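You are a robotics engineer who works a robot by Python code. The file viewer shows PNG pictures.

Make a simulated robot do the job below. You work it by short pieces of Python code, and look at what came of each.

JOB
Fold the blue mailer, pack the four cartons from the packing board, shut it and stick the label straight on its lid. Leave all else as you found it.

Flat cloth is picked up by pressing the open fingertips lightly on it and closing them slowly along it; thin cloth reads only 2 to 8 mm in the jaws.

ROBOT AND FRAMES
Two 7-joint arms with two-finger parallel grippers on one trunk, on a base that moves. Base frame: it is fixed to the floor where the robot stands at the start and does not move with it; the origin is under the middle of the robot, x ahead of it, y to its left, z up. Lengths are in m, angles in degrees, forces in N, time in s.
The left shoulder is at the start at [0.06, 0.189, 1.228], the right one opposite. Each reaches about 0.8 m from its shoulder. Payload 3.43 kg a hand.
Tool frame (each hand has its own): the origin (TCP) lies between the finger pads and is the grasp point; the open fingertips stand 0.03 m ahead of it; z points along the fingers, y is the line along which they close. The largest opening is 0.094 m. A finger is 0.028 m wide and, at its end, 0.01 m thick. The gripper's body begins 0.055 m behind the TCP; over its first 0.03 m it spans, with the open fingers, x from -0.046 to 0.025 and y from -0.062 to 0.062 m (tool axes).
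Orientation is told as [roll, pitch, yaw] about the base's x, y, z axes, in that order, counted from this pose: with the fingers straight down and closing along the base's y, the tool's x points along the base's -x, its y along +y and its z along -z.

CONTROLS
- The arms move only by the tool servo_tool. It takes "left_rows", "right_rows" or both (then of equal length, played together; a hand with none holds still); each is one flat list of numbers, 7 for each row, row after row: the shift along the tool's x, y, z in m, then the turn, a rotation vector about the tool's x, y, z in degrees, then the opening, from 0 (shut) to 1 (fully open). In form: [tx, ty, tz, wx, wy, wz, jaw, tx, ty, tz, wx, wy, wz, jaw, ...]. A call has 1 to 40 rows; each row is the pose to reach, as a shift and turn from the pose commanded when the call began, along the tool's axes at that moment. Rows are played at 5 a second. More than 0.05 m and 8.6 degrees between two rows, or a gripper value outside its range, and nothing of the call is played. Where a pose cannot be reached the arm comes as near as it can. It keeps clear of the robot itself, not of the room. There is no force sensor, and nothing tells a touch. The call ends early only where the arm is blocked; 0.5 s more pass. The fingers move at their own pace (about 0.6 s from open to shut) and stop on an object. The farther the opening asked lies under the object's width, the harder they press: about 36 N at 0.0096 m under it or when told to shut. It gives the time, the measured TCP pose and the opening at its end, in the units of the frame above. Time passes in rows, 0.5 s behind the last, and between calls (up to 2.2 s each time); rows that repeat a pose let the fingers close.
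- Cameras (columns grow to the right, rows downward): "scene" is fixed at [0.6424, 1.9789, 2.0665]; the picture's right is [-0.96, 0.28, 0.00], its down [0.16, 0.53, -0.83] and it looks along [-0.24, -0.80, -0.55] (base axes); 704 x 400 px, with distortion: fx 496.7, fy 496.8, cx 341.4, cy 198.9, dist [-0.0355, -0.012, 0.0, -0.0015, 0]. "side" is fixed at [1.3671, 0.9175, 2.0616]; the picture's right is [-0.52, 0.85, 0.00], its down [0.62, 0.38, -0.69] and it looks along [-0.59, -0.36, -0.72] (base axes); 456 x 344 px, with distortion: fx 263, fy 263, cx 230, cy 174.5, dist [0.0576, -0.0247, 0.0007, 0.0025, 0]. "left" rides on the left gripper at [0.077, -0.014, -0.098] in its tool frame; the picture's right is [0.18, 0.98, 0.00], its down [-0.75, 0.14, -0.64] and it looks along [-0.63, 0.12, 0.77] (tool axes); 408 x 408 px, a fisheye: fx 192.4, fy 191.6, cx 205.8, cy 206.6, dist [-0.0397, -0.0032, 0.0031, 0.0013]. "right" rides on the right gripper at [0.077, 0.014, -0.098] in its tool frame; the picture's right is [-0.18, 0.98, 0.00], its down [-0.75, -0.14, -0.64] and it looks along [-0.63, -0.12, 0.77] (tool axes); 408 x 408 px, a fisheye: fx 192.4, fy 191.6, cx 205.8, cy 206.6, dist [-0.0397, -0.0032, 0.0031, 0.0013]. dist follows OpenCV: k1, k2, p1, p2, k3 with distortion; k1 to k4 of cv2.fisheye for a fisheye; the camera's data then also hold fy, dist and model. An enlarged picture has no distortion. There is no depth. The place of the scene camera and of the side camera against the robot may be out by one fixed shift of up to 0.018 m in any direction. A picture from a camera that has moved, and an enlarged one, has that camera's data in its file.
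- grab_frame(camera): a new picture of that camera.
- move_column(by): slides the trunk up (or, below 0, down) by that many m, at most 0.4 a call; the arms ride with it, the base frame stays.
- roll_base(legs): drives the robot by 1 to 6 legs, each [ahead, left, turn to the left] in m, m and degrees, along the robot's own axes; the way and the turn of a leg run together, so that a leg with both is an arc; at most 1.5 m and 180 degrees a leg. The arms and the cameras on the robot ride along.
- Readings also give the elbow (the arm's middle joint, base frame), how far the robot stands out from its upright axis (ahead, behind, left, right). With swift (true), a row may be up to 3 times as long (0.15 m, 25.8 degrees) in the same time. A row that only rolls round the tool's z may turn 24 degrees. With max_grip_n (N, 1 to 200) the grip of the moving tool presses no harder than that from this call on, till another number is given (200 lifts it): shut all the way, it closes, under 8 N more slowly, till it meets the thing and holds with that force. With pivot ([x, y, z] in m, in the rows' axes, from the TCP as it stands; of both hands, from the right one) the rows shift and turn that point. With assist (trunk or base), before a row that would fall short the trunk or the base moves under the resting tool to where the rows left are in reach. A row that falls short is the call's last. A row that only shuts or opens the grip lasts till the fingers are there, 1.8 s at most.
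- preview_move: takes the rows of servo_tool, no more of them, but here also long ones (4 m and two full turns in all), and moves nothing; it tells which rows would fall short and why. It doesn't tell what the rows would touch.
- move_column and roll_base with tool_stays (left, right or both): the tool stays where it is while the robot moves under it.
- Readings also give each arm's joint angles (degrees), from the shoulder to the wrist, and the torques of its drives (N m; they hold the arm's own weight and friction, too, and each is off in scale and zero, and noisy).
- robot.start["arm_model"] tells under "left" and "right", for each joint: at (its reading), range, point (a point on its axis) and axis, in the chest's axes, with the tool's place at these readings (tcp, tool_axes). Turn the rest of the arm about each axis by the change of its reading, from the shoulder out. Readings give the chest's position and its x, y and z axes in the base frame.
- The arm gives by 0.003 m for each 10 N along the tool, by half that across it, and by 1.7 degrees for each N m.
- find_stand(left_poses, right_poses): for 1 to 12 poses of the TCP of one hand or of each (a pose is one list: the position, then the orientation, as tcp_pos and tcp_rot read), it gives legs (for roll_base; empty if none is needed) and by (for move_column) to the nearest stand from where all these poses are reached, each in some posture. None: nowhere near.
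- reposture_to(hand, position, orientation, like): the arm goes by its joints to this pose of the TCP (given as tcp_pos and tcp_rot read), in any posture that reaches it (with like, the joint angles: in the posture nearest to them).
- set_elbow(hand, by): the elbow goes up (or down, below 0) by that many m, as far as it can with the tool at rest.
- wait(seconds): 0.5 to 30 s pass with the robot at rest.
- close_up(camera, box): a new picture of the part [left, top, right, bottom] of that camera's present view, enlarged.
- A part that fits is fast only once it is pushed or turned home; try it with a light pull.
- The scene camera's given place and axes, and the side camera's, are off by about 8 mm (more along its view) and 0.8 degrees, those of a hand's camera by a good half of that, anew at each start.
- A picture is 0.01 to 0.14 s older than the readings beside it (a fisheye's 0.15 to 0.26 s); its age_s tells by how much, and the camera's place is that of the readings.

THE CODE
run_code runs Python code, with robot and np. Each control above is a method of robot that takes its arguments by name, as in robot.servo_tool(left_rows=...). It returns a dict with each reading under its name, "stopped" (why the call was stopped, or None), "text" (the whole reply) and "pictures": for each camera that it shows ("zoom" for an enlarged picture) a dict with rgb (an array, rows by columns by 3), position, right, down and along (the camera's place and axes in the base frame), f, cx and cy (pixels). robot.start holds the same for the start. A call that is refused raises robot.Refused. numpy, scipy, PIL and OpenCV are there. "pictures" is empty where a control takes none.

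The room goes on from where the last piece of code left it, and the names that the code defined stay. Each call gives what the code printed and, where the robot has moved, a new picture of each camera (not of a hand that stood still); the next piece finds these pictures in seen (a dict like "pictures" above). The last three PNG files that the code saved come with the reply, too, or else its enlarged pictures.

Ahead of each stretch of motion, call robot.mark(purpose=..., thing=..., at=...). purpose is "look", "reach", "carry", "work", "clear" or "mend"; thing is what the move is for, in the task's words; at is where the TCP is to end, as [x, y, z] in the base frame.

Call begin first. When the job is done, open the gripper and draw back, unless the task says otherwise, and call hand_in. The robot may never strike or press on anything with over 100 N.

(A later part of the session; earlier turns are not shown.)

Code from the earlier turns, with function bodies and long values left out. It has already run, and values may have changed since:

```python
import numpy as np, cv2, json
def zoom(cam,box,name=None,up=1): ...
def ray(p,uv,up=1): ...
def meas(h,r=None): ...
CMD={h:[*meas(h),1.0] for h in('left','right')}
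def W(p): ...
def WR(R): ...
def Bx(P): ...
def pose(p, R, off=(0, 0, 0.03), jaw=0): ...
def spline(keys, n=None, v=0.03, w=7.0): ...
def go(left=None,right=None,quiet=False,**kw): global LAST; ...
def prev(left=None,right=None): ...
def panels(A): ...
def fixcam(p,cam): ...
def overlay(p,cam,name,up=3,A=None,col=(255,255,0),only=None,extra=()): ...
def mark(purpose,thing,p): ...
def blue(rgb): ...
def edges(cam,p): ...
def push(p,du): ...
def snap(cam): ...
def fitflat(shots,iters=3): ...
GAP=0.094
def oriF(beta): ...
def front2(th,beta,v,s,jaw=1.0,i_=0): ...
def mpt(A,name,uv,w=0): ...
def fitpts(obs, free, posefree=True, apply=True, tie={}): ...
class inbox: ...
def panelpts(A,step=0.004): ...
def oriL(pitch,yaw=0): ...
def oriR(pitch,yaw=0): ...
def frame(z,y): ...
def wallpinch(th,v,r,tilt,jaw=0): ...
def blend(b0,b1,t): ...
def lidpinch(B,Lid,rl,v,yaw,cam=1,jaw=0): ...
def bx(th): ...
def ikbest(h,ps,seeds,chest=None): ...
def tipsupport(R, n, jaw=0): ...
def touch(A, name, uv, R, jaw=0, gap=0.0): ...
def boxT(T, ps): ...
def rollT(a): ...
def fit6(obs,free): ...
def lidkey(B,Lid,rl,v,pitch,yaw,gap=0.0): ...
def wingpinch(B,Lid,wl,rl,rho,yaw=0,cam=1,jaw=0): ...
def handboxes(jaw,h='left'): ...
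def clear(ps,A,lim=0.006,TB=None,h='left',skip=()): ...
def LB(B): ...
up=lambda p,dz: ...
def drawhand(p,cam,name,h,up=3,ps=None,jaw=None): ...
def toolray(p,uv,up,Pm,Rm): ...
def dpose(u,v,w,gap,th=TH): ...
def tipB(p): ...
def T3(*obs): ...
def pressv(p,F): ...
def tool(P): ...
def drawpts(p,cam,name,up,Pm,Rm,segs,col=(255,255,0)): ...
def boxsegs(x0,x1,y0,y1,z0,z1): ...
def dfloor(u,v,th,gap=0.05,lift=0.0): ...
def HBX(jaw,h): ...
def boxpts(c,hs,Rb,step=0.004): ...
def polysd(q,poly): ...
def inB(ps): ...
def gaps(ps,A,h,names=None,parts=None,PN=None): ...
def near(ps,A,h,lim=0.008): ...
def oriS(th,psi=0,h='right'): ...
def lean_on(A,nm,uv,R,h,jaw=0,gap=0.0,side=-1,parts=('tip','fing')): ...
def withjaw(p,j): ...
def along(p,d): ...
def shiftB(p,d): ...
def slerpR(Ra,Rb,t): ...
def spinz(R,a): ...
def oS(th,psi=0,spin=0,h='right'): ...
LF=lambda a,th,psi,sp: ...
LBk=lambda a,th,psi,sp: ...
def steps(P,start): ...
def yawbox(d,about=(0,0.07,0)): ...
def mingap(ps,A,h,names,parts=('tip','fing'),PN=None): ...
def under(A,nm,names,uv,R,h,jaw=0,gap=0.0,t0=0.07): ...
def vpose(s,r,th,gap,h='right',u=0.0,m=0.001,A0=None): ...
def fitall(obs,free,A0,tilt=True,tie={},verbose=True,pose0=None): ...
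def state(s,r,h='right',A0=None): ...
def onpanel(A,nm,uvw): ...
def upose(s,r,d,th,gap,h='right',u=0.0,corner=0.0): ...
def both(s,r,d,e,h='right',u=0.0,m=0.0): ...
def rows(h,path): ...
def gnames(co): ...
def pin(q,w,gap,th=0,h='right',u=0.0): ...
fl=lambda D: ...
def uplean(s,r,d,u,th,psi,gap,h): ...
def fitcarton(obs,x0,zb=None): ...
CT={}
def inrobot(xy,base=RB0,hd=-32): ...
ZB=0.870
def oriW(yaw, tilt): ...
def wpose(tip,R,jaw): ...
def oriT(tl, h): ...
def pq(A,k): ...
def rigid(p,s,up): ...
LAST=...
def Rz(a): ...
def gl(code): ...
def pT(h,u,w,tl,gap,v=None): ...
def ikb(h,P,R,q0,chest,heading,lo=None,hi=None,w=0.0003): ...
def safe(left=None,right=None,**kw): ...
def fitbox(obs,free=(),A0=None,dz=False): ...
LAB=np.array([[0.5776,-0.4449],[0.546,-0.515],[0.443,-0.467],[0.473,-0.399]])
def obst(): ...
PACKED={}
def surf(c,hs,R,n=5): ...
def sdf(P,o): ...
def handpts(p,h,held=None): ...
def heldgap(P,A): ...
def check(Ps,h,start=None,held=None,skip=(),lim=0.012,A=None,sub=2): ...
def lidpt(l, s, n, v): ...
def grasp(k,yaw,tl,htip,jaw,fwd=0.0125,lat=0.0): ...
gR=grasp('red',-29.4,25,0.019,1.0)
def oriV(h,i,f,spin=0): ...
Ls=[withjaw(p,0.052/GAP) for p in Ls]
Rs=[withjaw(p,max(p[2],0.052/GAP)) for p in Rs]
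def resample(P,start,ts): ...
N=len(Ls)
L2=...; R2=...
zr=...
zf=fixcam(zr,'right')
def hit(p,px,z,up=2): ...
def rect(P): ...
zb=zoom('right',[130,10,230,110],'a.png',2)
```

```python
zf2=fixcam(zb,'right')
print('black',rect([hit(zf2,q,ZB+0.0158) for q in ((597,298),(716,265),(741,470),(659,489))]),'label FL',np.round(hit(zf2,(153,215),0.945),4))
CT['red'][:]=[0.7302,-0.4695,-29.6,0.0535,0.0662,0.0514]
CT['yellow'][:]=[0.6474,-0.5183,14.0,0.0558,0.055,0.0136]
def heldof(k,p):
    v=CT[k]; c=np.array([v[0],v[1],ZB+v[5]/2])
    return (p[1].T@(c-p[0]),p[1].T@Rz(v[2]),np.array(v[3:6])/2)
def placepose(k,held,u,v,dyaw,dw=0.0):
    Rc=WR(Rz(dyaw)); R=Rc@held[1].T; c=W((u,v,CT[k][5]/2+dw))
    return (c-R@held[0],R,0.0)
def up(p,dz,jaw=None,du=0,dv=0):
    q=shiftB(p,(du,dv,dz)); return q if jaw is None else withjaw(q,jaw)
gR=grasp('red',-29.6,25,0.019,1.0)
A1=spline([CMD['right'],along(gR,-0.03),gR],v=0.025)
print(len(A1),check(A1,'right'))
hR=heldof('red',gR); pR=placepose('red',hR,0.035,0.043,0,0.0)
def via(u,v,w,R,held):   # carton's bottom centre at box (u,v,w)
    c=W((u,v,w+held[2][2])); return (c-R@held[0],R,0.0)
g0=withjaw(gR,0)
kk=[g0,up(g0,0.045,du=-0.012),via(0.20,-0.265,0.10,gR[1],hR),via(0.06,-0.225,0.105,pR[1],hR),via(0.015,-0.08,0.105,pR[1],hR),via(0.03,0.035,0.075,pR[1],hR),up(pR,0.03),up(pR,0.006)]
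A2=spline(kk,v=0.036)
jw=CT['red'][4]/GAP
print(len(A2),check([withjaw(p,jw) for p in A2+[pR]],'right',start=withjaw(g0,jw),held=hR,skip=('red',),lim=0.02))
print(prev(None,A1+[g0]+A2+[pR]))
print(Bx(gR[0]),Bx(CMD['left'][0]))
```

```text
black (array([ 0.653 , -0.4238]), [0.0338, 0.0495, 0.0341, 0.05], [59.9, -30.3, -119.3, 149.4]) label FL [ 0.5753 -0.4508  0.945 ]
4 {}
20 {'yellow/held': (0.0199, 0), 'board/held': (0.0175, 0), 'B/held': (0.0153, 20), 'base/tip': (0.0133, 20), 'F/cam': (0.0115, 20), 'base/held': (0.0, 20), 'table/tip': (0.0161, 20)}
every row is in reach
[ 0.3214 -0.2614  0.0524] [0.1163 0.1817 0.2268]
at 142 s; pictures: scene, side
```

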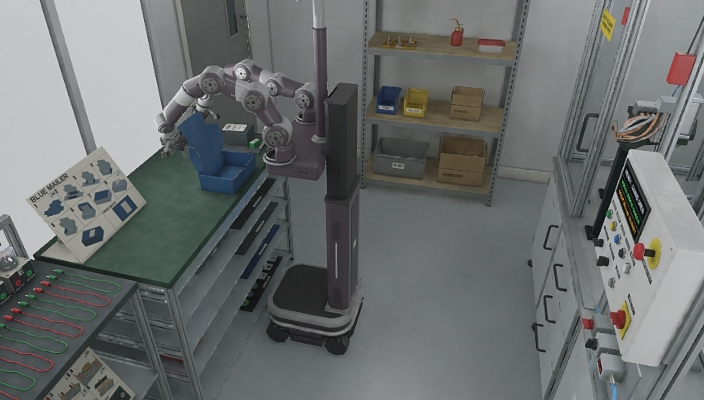

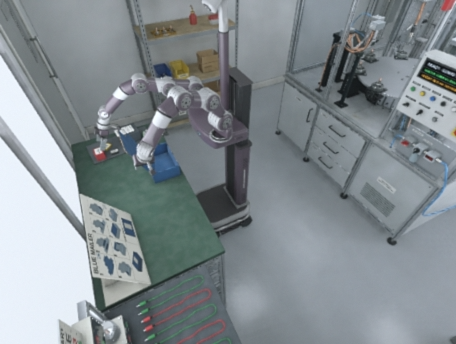

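```python
CT['black'][:]=[0.653,-0.4235,-30.0,0.0495,0.0335,0.0158]
mark('reach','red carton',gR)
r=safe(None,A1+[g0],max_grip_n=22)
gapR=LAST['right_finger_gap']
if r is not None and 0.058<gapR<0.07:
    hR=heldof('red',(*meas('right'),0)); hR=(np.array([hR[0][0],0,hR[0][2]]),heldof('red',gR)[1],hR[2])
    pR=placepose('red',hR,0.035,0.043,0,0.0)
    kk[-2:]=[up(pR,0.03),up(pR,0.006)]
    A2=spline(kk,v=0.036)
    mark('carry','red carton',pR)
    r=safe(None,A2)
    print(np.round(tipB(pR),4))
zr=zoom('right',[60,20,360,320],'a.png',2)
zs=zoom('scene',[160,100,280,205],'c.png',2)
```

```text
left tip(B) [0.1209 0.1657 0.2015] err mm [ 0.1 -1.1  0.4] deg 0.3 gap 0.0518 q [14.0, 26.3, 27.5, 81.7, 42.0, 50.8, -135.2] tq [0.3, -12.85, -8.28, -3.47, 0.62, 0.35, -0.22]
right tip(B) [ 0.3362 -0.2616  0.0257] err mm [ 2.2 -0.5  0.5] deg 0.2 gap 0.0691 q [6.2, 101.7, -13.0, 21.4, 5.0, 44.9, -11.3] tq [-0.18, -19.75, -11.7, -5.76, -0.06, -0.49, 0.05]
t 145.0 stopped None chest [0.2405, 0.1269, 1.2274] [0.2371, 0.1262, -31.9]
left tip(B) [0.121  0.1676 0.2019] err mm [0.2 0.8 0.8] deg 0.3 gap 0.0518 q [14.0, 26.0, 29.5, 80.1, 42.1, 50.7, -135.2] tq [0.42, -12.55, -8.2, -3.52, 0.67, 0.33, -0.25]
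right tip(B) [0.0429 0.0388 0.0256] err mm [ 0.2 -4.3  0. ] deg 0.5 gap 0.069 q [-39.9, 34.2, 48.5, 79.3, 81.5, -15.7, -45.2] tq [-0.44, -14.01, -8.65, -2.85, -0.23, -0.45, 0.05]
t 150.1 stopped None chest [0.2397, 0.128, 1.2332] [0.2371, 0.1262, -31.9]
[0.0425 0.043  0.0195]
at 150 s; pictures: scene, right, side, a.png, c.png
```

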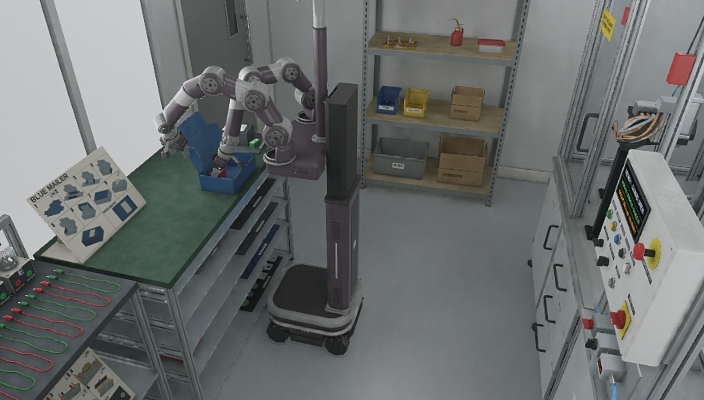

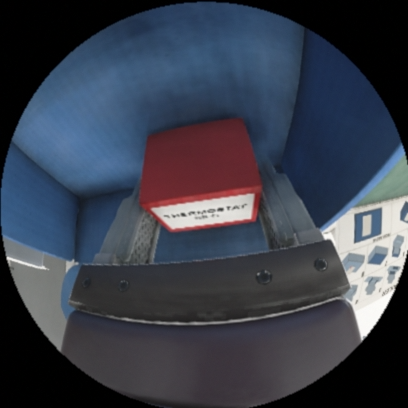

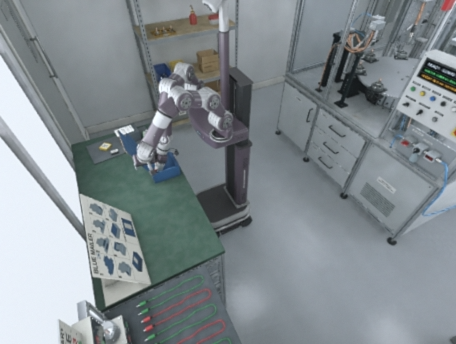

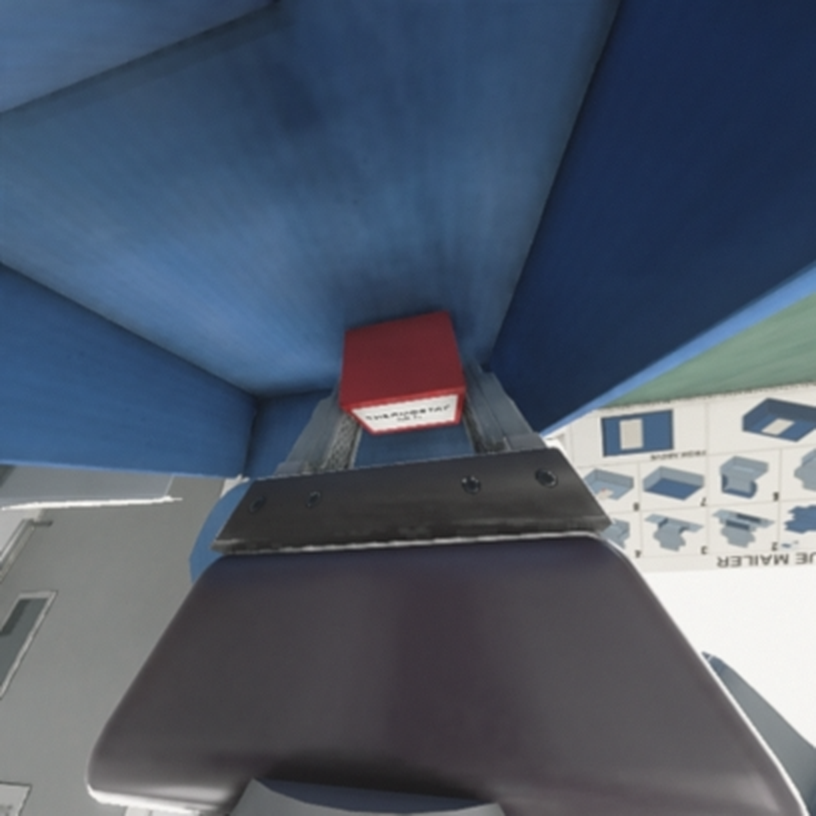

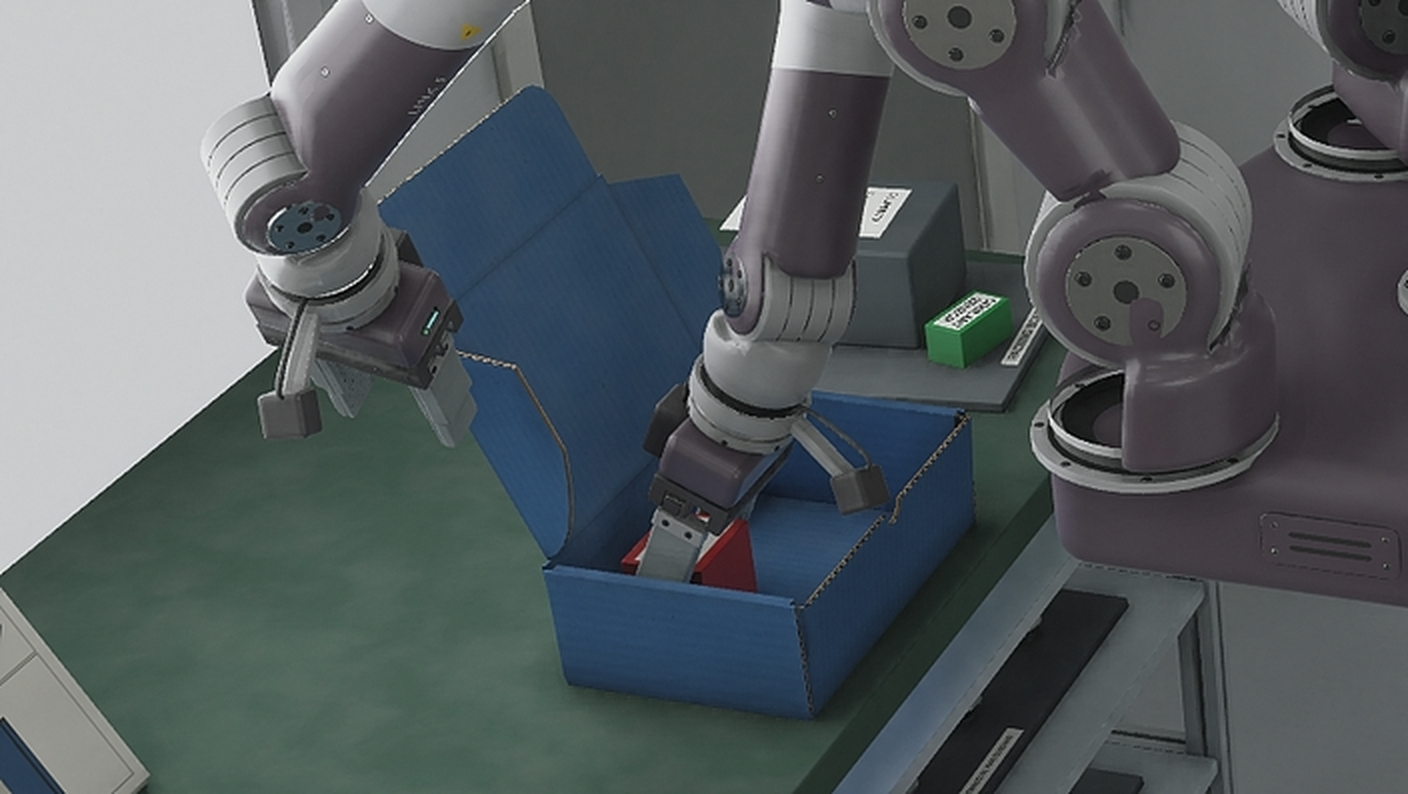

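```python
def runv(P,**kw):
    # preview; on a touchy wrist try again with finer rows
    for P2 in (P,resample(P,CMD['right'],list(np.linspace(0,len(P),int(len(P)*1.25)+1)[1:])),resample(P,CMD['right'],list(np.linspace(0,len(P),int(len(P)*1.5)+1)[1:]))):
        if len(P2)>40: break
        t=prev(None,P2)
        if 'every row' in t: return go(None,P2,**kw)
        print('short:',t[:200])
gY=grasp('yellow',-76,24,0.0075,0.076/GAP,fwd=0.015)
preY=along(gY,-0.06)
dn=[up(pR,-0.0005),up(pR,-0.0005,0.086/GAP)]
PACKED['red']=(0.035,0.040,0)
o=dn[-1]
kk=[o,up(o,0.045,du=-0.012),pose((0.02,0.01,0.105),oriT(20,'right'),jaw=0.082/GAP),pose((0.02,-0.11,0.118),Rz(-8)@oriT(16,'right'),jaw=0.08/GAP),pose((0.07,-0.255,0.125),Rz(-24)@oriT(16,'right'),jaw=0.078/GAP),pose((0.19,-0.305,0.12),Rz(-38)@oriT(21,'right'),jaw=0.076/GAP),preY]
B1=spline(kk,v=0.038)
print(len(B1),check(B1,'right',start=o,lim=0.016))
B2=spline([preY,gY],v=0.025)
print(check(B2,'right',start=preY,lim=0.02))
print(prev(None,dn+B1+B2))
```

```text
17 {'rL/fing': (0.0129, 0), 'iL/fing': (0.0114, 0), 'red/tip': (0.0053, 0), 'red/fing': (0.0067, 0), 'wR/cam': (0.0132, 15), 'label/tip': (0.0123, 15)}
{'yellow/tip': (0.0101, 2), 'board/tip': (0.002, 2), 'table/tip': (0.011, 2), 'yellow/fing': (0.0161, 2)}
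every row is in reach
at 150 s; pictures: scene, side
```

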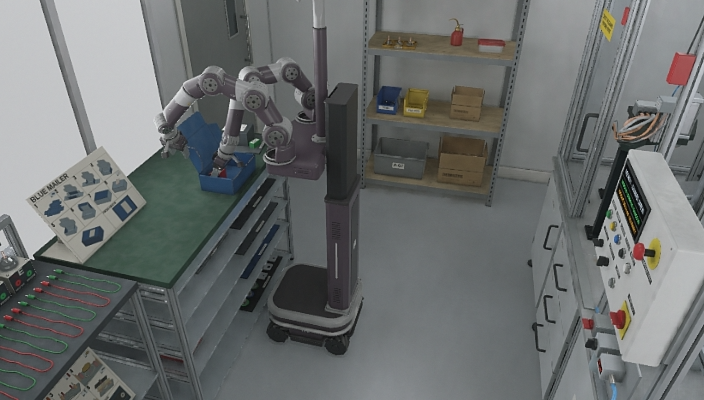

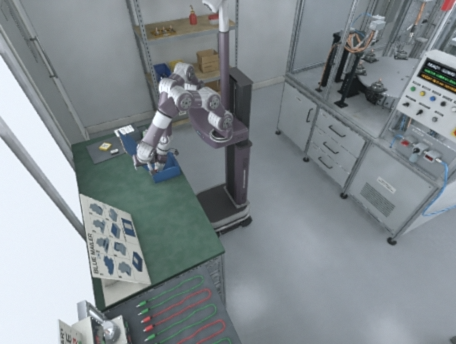

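```python
LAB=LAB+np.array([-0.0015,-0.004])
preY=along(gY,-0.07)
kk=[o,up(o,0.045,du=-0.012),pose((0.02,0.01,0.105),oriT(20,'right'),jaw=0.082/GAP),pose((0.015,-0.12,0.122),Rz(-4)@oriT(16,'right'),jaw=0.08/GAP),pose((0.07,-0.27,0.135),Rz(-15)@oriT(16,'right'),jaw=0.078/GAP),pose((0.215,-0.315,0.13),Rz(-30)@oriT(21,'right'),jaw=0.076/GAP),preY]
B1=spline(kk,v=0.038)
ck=check(B1,'right',start=o,lim=0.02); print(len(B1),ck)
if all(v[0]>0.016 for k,v in ck.items() if k.startswith(('label','wR','disp'))):
    mark('carry','red carton',pR)
    r=go(None,dn)
    if not LAST['stopped']:
        mark('reach','yellow carton',gY)
        r=runv(B1)
    zr=zoom('right',[100,40,320,260],'a.png',2)
    zs=zoom('scene',[160,100,280,205],'c.png',2)
```

```text
18 {'sL/fing': (0.0179, 0), 'rL/fing': (0.0129, 0), 'iL/tip': (0.0179, 0), 'iL/fing': (0.0114, 0), 'red/tip': (0.0053, 0), 'red/fing': (0.0065, 0), 'rL/tip': (0.0194, 0)}
left tip(B) [0.121  0.1677 0.2019] err mm [0.1 0.9 0.8] deg 0.3 gap 0.0518 q [14.0, 26.0, 29.5, 80.1, 42.1, 50.7, -135.2] tq [0.46, -13.03, -8.05, -3.62, 0.65, 0.31, -0.27]
right tip(B) [0.0433 0.0398 0.0187] err mm [ 0.6 -3.2 -0.4] deg 0.5 gap 0.086 q [-39.9, 35.1, 49.5, 77.7, 80.5, -15.7, -44.2] tq [-0.03, -13.54, -8.19, -2.51, -0.15, -0.32, 0.05]
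t 151.0 stopped None chest [0.2397, 0.1281, 1.2332] [0.2371, 0.1262, -31.9]
left tip(B) [0.1215 0.166  0.2031] err mm [ 0.7 -0.9  2. ] deg 0.3 gap 0.0518 q [14.0, 26.2, 28.3, 81.3, 42.2, 50.5, -135.6] tq [0.97, -13.1, -7.97, -3.39, 0.68, 0.36, -0.31]
right tip(B) [ 0.2697 -0.3326  0.0784] err mm [ 2.4 -2.6  0.7] deg 0.1 gap 0.0766 q [6.7, 80.4, -18.0, 66.5, 153.9, -34.0, -123.1] tq [-0.5, -18.02, -10.02, -4.79, -0.28, 0.31, 0.02]
t 155.2 stopped None chest [0.2399, 0.1258, 1.2312] [0.2371, 0.1262, -31.9]
at 155 s; pictures: scene, right, side, a.png, c.png
```

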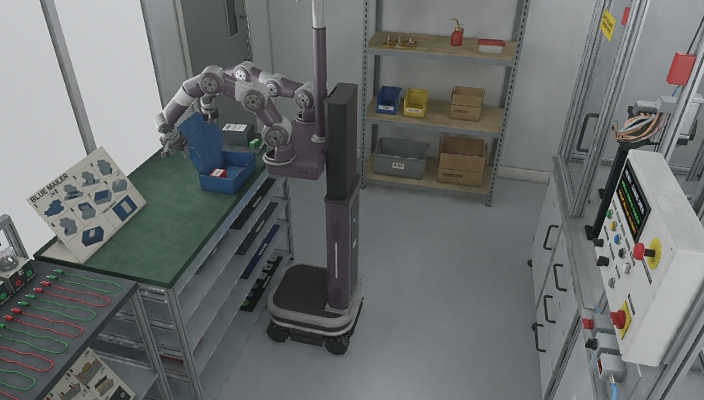

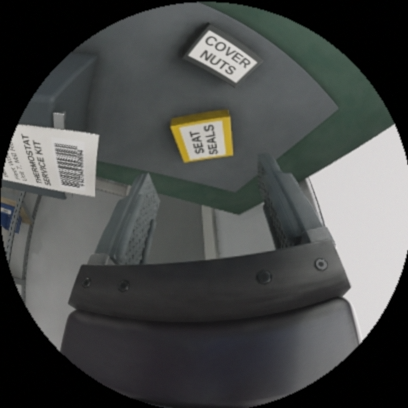

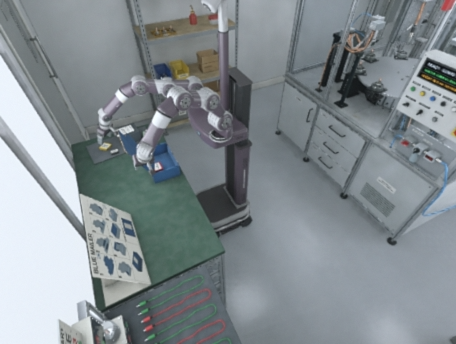

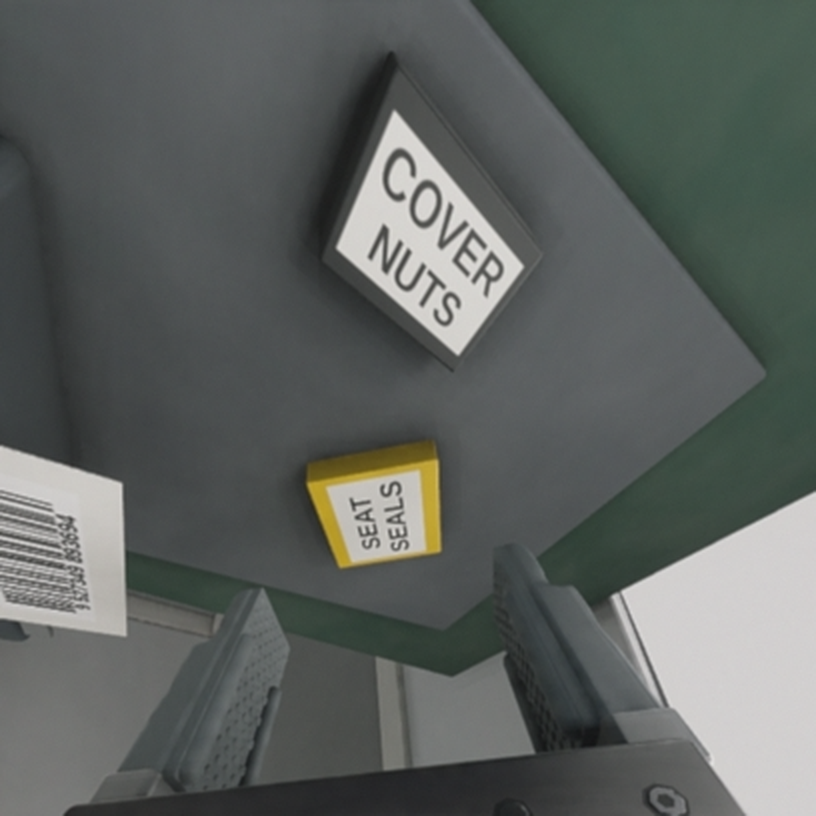

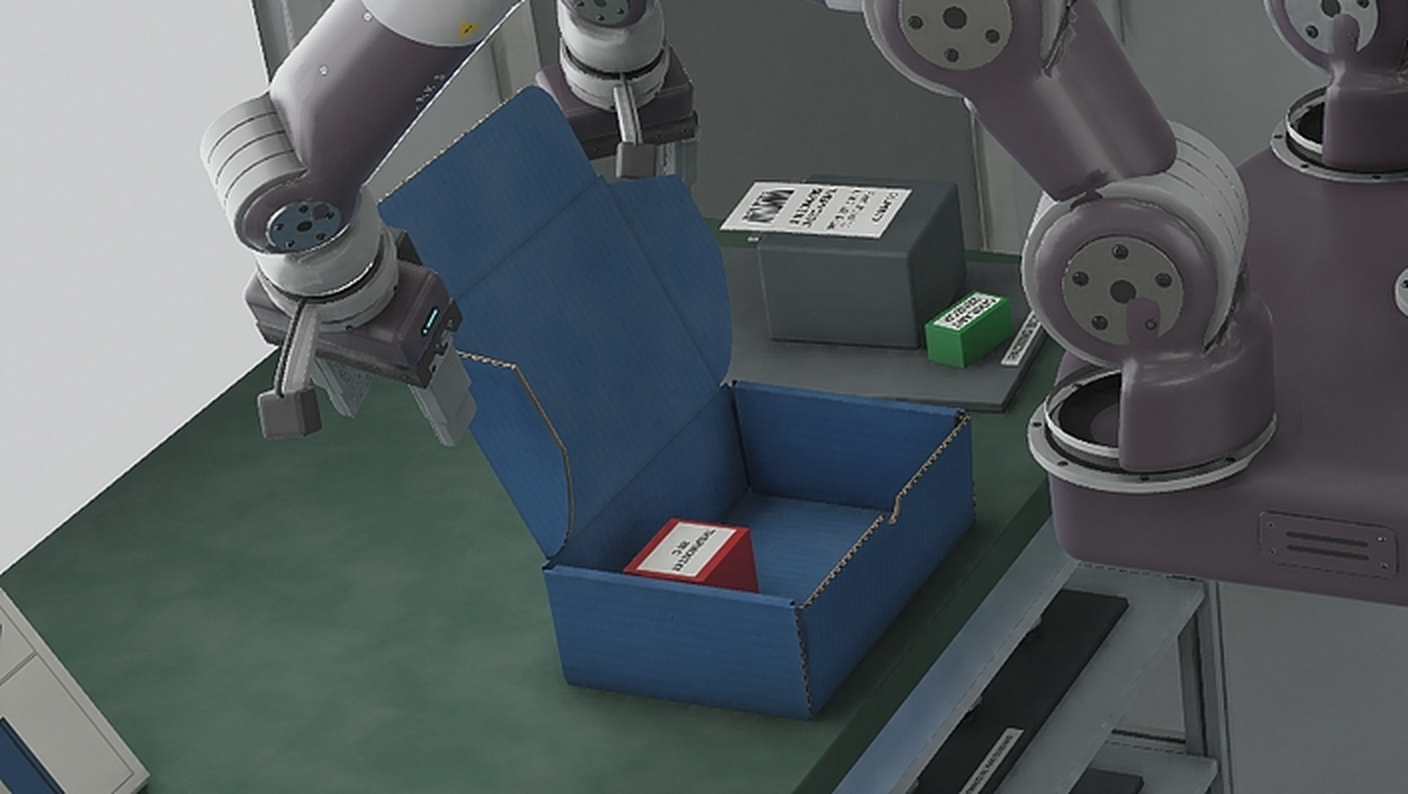

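```python
zf=fixcam(zr,'right'); zY=zf
print('yellow',rect([hit(zf,q,ZB+0.0136) for q in ((306,482),(438,457),(441,552),(340,569))]))
print('black',rect([hit(zf,q,ZB+0.0158) for q in ((395,66),(542,255),(454,371),(322,259))]))
print('label FL',T3((zf2,(153,215),2),(zf,(122,483),2)))
zl1=zoom('right',[20,90,130,220],'a.png',2)
zl2=zoom('scene',[220,112,252,136],'b.png',2)
```

```text
yellow (array([ 0.6494, -0.5196]), [0.055, 0.0568, 0.0553, 0.0571], [13.3, -76.7, -166.3, 103.0])
black (array([ 0.6557, -0.4269]), [0.0486, 0.033, 0.0476, 0.0328], [-30.6, -120.8, 149.2, 60.8])
label FL (array([ 0.5657, -0.469 ,  0.9203]), [np.float64(0.0005972411129785642), np.float64(0.0005972411129788733)])
at 155 s; pictures: a.png, b.png
```

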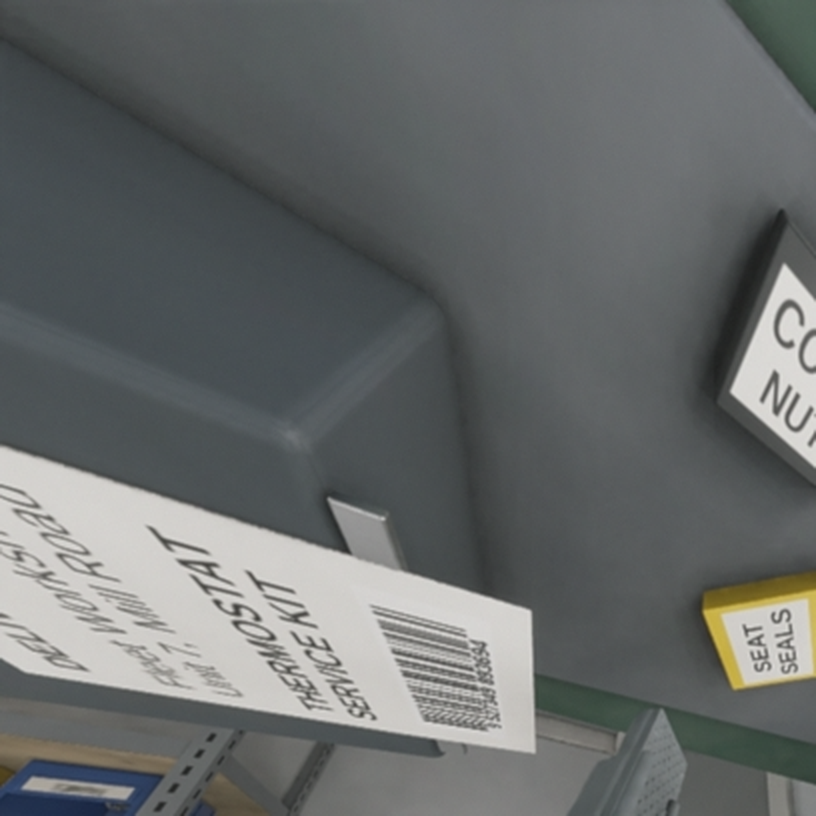

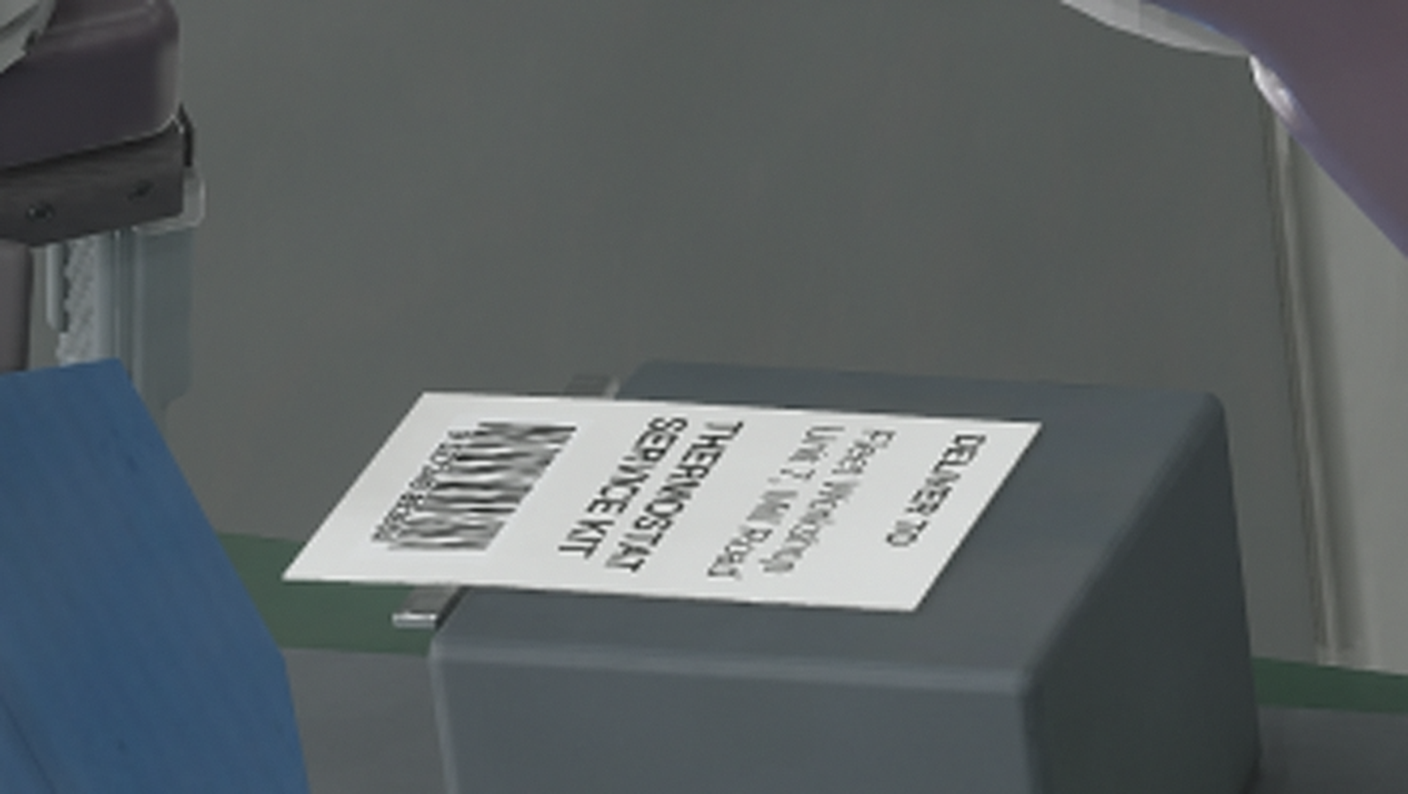

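```python
LABPICS=[(fixcam(zl1,'right'),2),(fixcam(zl2,'scene'),2)]
CT['yellow'][:]=[0.6486,-0.519,13.6,0.0555,0.0562,0.0136]
CT['black'][:]=[0.6545,-0.4253,-30.3,0.049,0.033,0.0158]
gY=up(grasp('yellow',-76.4,24,0.007,0.076/GAP,fwd=0.015),0,du=-0.0015,dv=0.0015)
B2=spline([CMD['right'],gY],v=0.024); g0=withjaw(gY,0)
def plancarry(k,g,held,u,v,dyaw,mid):
    p=placepose(k,held,u,v,dyaw,0.0)
    kk=[withjaw(g,0)]+[f(p) for f in mid]+[up(p,0.03),up(p,0.005)]
    return p,spline(kk,v=0.036)
hY=heldof('yellow',gY)
midY=[lambda p:along(g0,-0.06),lambda p:pose((0.225,-0.315,0.122),Rz(-32)@oriT(24,'right')),lambda p:pose((0.07,-0.265,0.128),Rz(-12)@oriT(24,'right')),lambda p:pose((0.0,-0.125,0.115),oriT(24,'right')),lambda p:up(p,0.07,dv=-0.005)]
pY,A2=plancarry('yellow',gY,hY,-0.016,-0.05,90,midY)
jw=0.056/GAP
print(len(A2),check([withjaw(p,jw) for p in A2+[pY]],'right',start=withjaw(g0,jw),held=hY,skip=('yellow',),lim=0.02))
print(check(B2,'right',lim=0.02))
print(prev(None,B2+[g0]+A2+[pY])); print(tipB(pY),np.round(WR(np.eye(3)).T@pY[1],2))
```

```text
18 {'board/tip': (0.0173, 0), 'board/held': (0.0158, 0), 'sR/tip': (0.0173, 14), 'rR/tip': (0.0134, 15), 'iR/tip': (0.0126, 15), 'rR/held': (0.0169, 14), 'iR/held': (0.0172, 14), 'rR/fing': (0.0199, 16), 'iR/fing': (0.0187, 16), 'base/tip': (0.0015, 18), 'F/body': (0.0119, 18), 'rR/body': (0.016, 18), 'iR/body': (0.0146, 18), 'table/tip': (0.0043, 18), 'base/held': (0.0, 18)}
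{'yellow/tip': (0.0101, 3), 'board/tip': (0.0015, 3), 'table/tip': (0.0105, 3), 'yellow/fing': (0.0157, 3), 'label/body': (0.0199, 3)}
every row is in reach
[-0.012 -0.05   0.007] [[-0.91  0.    0.41]
 [ 0.    1.   -0.  ]
 [-0.41  0.   -0.91]]
at 155 s; pictures: scene, side
```

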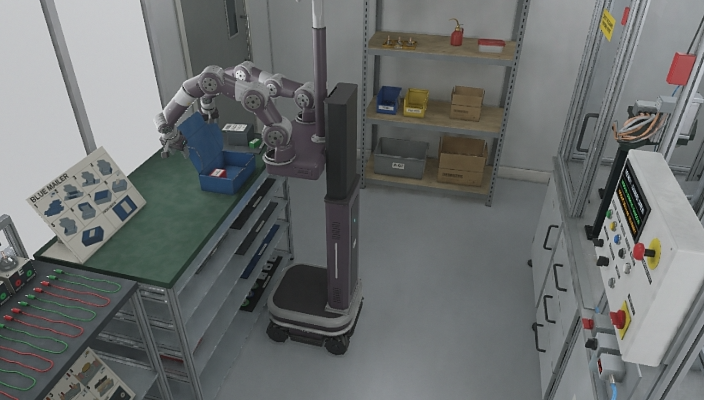

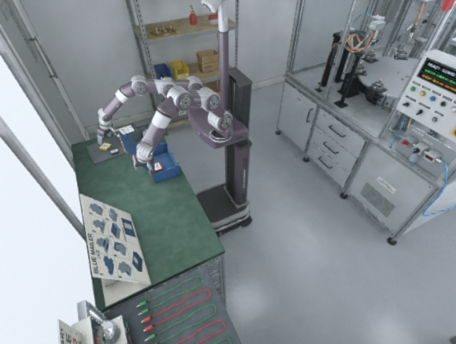

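```python
mark('reach','yellow carton',gY)
r=safe(None,B2+[g0],max_grip_n=22)
gapR=LAST['right_finger_gap']
if r is not None and 0.048<gapR<0.06:
    hm=heldof('yellow',(*meas('right'),0)); hY=(np.array([hm[0][0],0,hm[0][2]]),hY[1],hY[2])
    pY,A2=plancarry('yellow',gY,hY,-0.016,-0.048,90,midY)
    mark('carry','yellow carton',pY)
    r=runv(A2)
    print(np.round(tipB(pY),4))
zr=zoom('right',[100,40,320,260],'a.png',2)
zs=zoom('scene',[160,100,280,205],'c.png',2)
```

```text
left tip(B) [0.1212 0.1661 0.2031] err mm [ 0.4 -0.7  2. ] deg 0.3 gap 0.0518 q [14.0, 26.3, 28.3, 81.2, 42.2, 50.5, -135.5] tq [0.55, -12.86, -8.15, -3.28, 0.64, 0.36, -0.24]
right tip(B) [ 0.288  -0.3497  0.0141] err mm [ 0.5 -1.1  0.9] deg 0.3 gap 0.0545 q [8.1, 96.3, -16.9, 42.9, 157.7, -39.7, -128.6] tq [0.35, -19.22, -10.9, -5.26, -0.23, 0.24, -0.01]
t 158.4 stopped None chest [0.2394, 0.1261, 1.2311] [0.2371, 0.1262, -31.9]
left tip(B) [0.1212 0.1681 0.2023] err mm [0.3 1.3 1.2] deg 0.3 gap 0.0518 q [14.0, 27.1, 26.4, 82.1, 42.0, 50.7, -135.2] tq [0.67, -12.91, -7.94, -3.63, 0.7, 0.3, -0.26]
right tip(B) [-0.0085 -0.0494  0.0105] err mm [ 2.3 -1.4 -2.4] deg 0.2 gap 0.0545 q [-31.9, 3.6, 91.4, 68.0, 71.8, -12.9, -42.6] tq [-0.23, -9.15, -7.98, -2.53, -0.19, -0.42, 0.07]
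t 163.1 stopped None chest [0.2405, 0.127, 1.2277] [0.2371, 0.1262, -31.9]
[-0.0108 -0.048   0.0079]
at 163 s; pictures: scene, right, side, a.png, c.png
```

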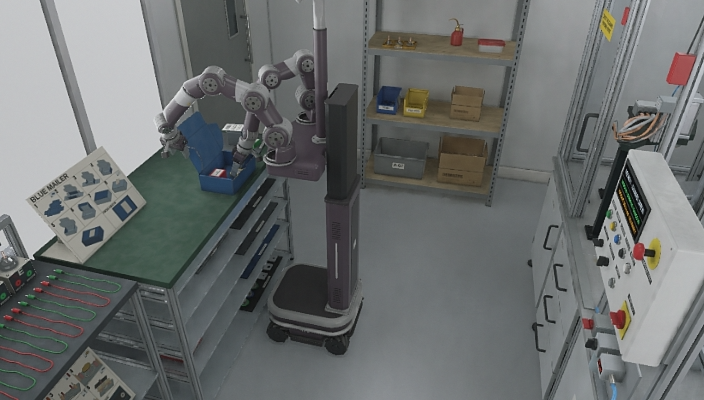

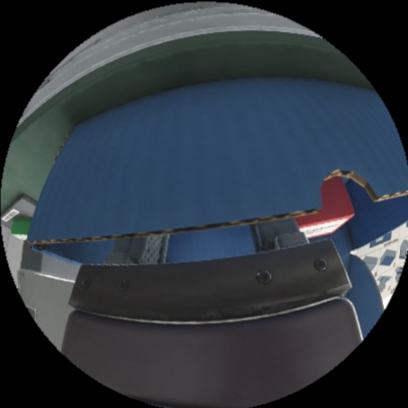

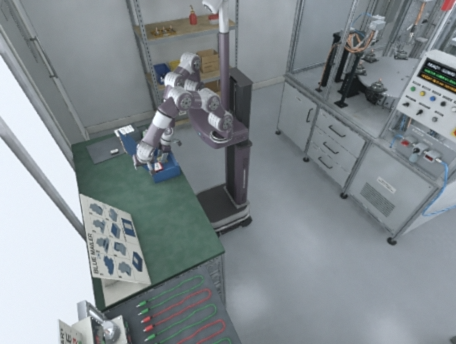

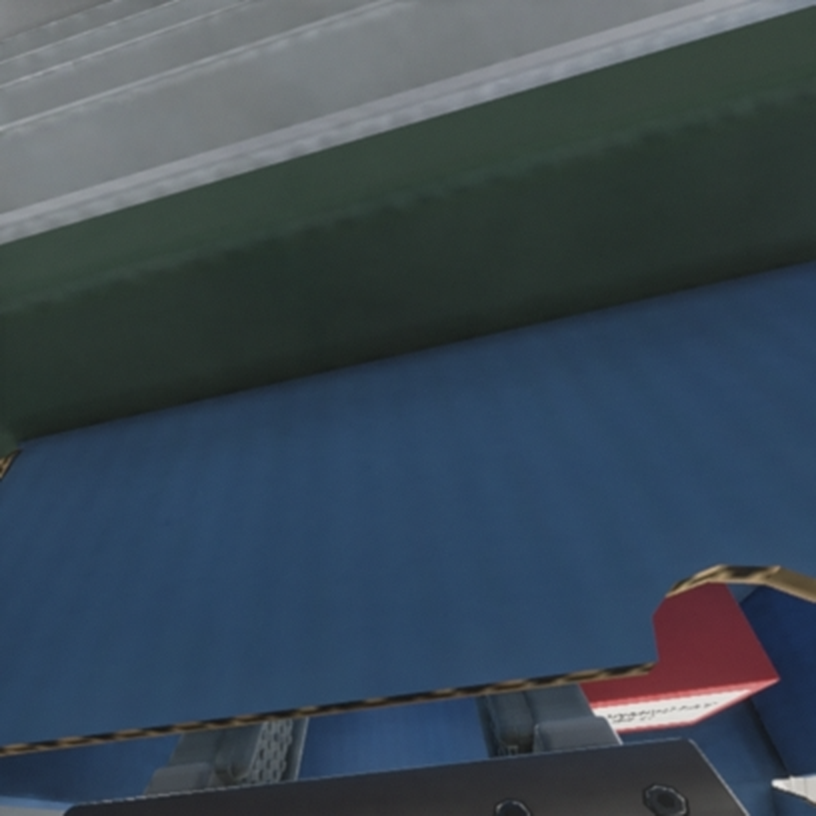

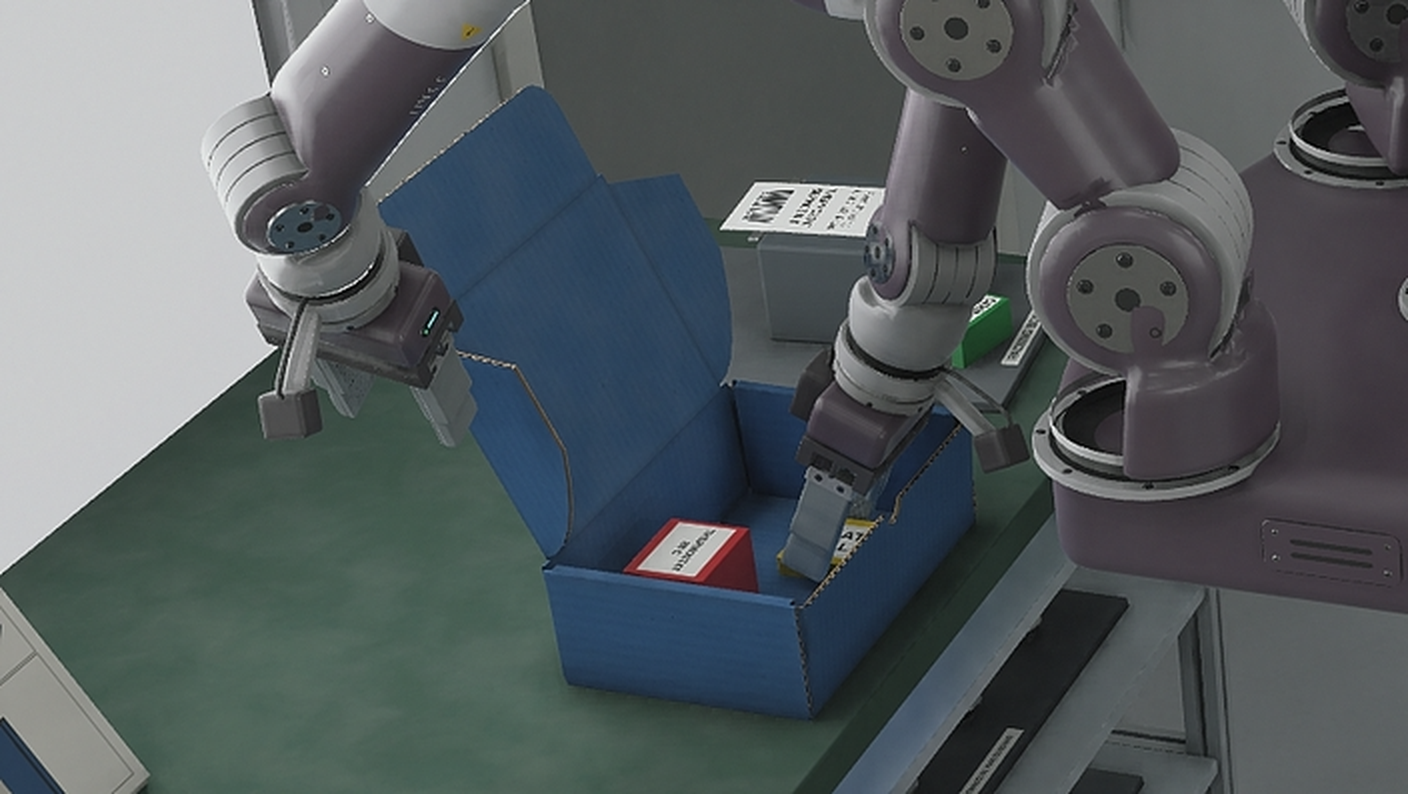

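```python
gK=grasp('black',-30.3,11,0.0048,0.056/GAP,fwd=0.012)
preK=along(gK,-0.085)
dn=[up(CMD['right'],-0.003),up(CMD['right'],-0.003,0.072/GAP)]
PACKED['yellow']=(-0.014,-0.0494,90)
o=dn[-1]
for t1,t2,t3 in ((14,11,11),(20,14,11),(24,18,11),(24,24,14),(8,4,6),(18,8,8)):
    kk=[o,up(o,0.045),pose((0.0,-0.065,0.1),oriT(t1,'right'),jaw=0.066/GAP),pose((0.025,-0.18,0.118),oriT(t2,'right'),jaw=0.06/GAP),pose((0.11,-0.262,0.125),oriT(t3,'right'),jaw=0.056/GAP),preK]
    B1=spline(kk,v=0.036)
    t=prev(None,dn+B1+spline([preK,gK],v=0.025))
    print(t1,t2,t3,len(B1),t[:150])
    if 'every row' in t: break
print(check(B1,'right',start=o,lim=0.02)); print(check(spline([preK,gK],v=0.025),'right',start=preK,lim=0.02))
```

```text
14 11 11 14 right hand would fall short: row 9, 10, 11, 12, 13, 14, 15, 16, 17, 18, 19, 20 (row 9: joint 5 at its end (1 is at the shoulder); short by 0.016 m and
20 14 11 14 every row is in reach
{'rR/fing': (0.0151, 1), 'iR/fing': (0.0138, 1), 'red/tip': (0.012, 0), 'red/fing': (0.0184, 0), 'yellow/tip': (0.01, 0), 'iR/tip': (0.0144, 2), 'rR/tip': (0.0151, 2)}
{'black/tip': (0.0115, 3), 'board/tip': (0.0022, 3), 'table/tip': (0.0112, 3), 'black/fing': (0.0169, 3)}
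at 163 s; pictures: scene, side
```

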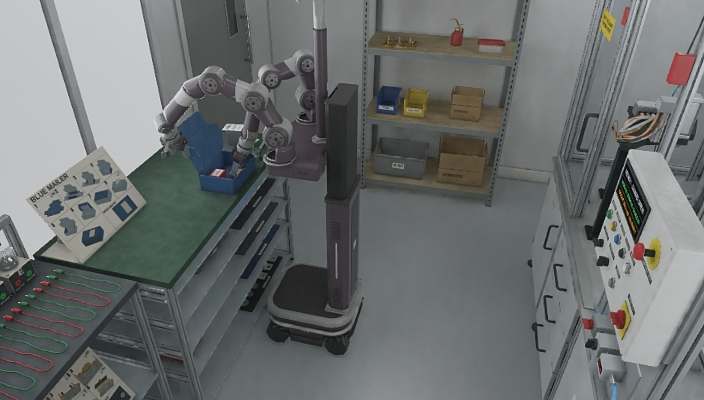

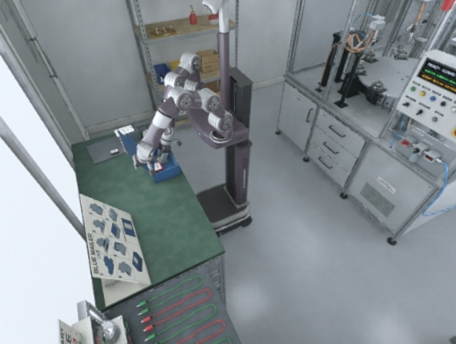

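```python
mark('carry','yellow carton',dn[0])
r=go(None,dn)
g0=withjaw(gK,0)
done=False
for t1,t2,t3 in ((20,14,11),(24,18,11),(22,16,11),(24,24,14),(18,12,10)):
    kk=[o,up(o,0.045),pose((0.0,-0.065,0.1),oriT(t1,'right'),jaw=0.066/GAP),pose((0.025,-0.18,0.118),oriT(t2,'right'),jaw=0.06/GAP),pose((0.11,-0.262,0.125),oriT(t3,'right'),jaw=0.056/GAP),preK,along(gK,-0.012)]
    B1=spline(kk,v=0.034)+[gK]
    t=prev(None,B1); print(t1,len(B1),t[:100])
    if 'every row' in t:
        print(check(B1,'right',lim=0.014))
        mark('reach','black carton',gK)
        r=go(None,B1); done=True; break
if done and 'out of reach' not in LAST['text'] and not LAST['stopped']:
    r=go(None,[g0],max_grip_n=22)
zr=zoom('right',[100,40,320,260],'a.png',2)
zs=zoom('scene',[160,100,280,205],'c.png',2)
```

```text
left tip(B) [0.121  0.168  0.2024] err mm [0.2 1.2 1.3] deg 0.3 gap 0.0518 q [14.0, 27.1, 26.4, 82.1, 42.0, 50.7, -135.2] tq [0.33, -12.44, -8.19, -3.72, 0.66, 0.28, -0.21]
right tip(B) [-0.009  -0.0491  0.0087] err mm [ 1.7 -1.1 -1.2] deg 0.3 gap 0.0722 q [-32.0, 4.0, 91.5, 67.6, 71.8, -12.9, -42.5] tq [0.01, -8.97, -8.1, -2.39, -0.13, -0.32, 0.04]
t 164.0 stopped None chest [0.2403, 0.127, 1.2277] [0.2371, 0.1262, -31.9]
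20 18 every row is in reach
{'red/tip': (0.012, 0), 'yellow/tip': (0.0095, 0), 'iR/fing': (0.014, 1), 'black/tip': (0.0115, 17), 'board/tip': (0.0022, 17), 'table/tip': (0.0112, 17)}
left tip(B) [0.1212 0.1665 0.201 ] err mm [ 0.4 -0.3 -0.1] deg 0.3 gap 0.0518 q [14.0, 25.4, 30.8, 79.4, 42.1, 50.7, -135.3] tq [0.48, -12.67, -8.43, -3.79, 0.68, 0.3, -0.24]
right tip(B) [ 0.2466 -0.2642  0.0121] err mm [ 3.  -1.6  1.1] deg 0.5 gap 0.0559 q [6.6, 83.5, -9.0, 57.0, 2.6, 37.2, -10.4] tq [0.09, -18.58, -10.43, -4.31, 0.0, -0.17, 0.02]
t 169.4 stopped None chest [0.2397, 0.1267, 1.2339] [0.2371, 0.1262, -31.9]
left tip(B) [0.1212 0.1666 0.201 ] err mm [ 0.3 -0.3 -0.1] deg 0.3 gap 0.0518 q [14.0, 25.4, 30.8, 79.4, 42.1, 50.7, -135.3] tq [0.71, -12.53, -8.33, -3.62, 0.67, 0.35, -0.24]
right tip(B) [ 0.2463 -0.2641  0.0125] err mm [ 2.8 -1.6  1.5] deg 0.3 gap 0.0342 q [6.6, 83.5, -9.0, 56.8, 2.5, 37.6, -10.3] tq [0.27, -18.1, -10.62, -4.59, -0.01, -0.15, -0.01]
t 170.6 stopped None chest [0.2397, 0.1268, 1.2339] [0.2371, 0.1262, -31.9]
at 171 s; pictures: scene, right, side, a.png, c.png
```

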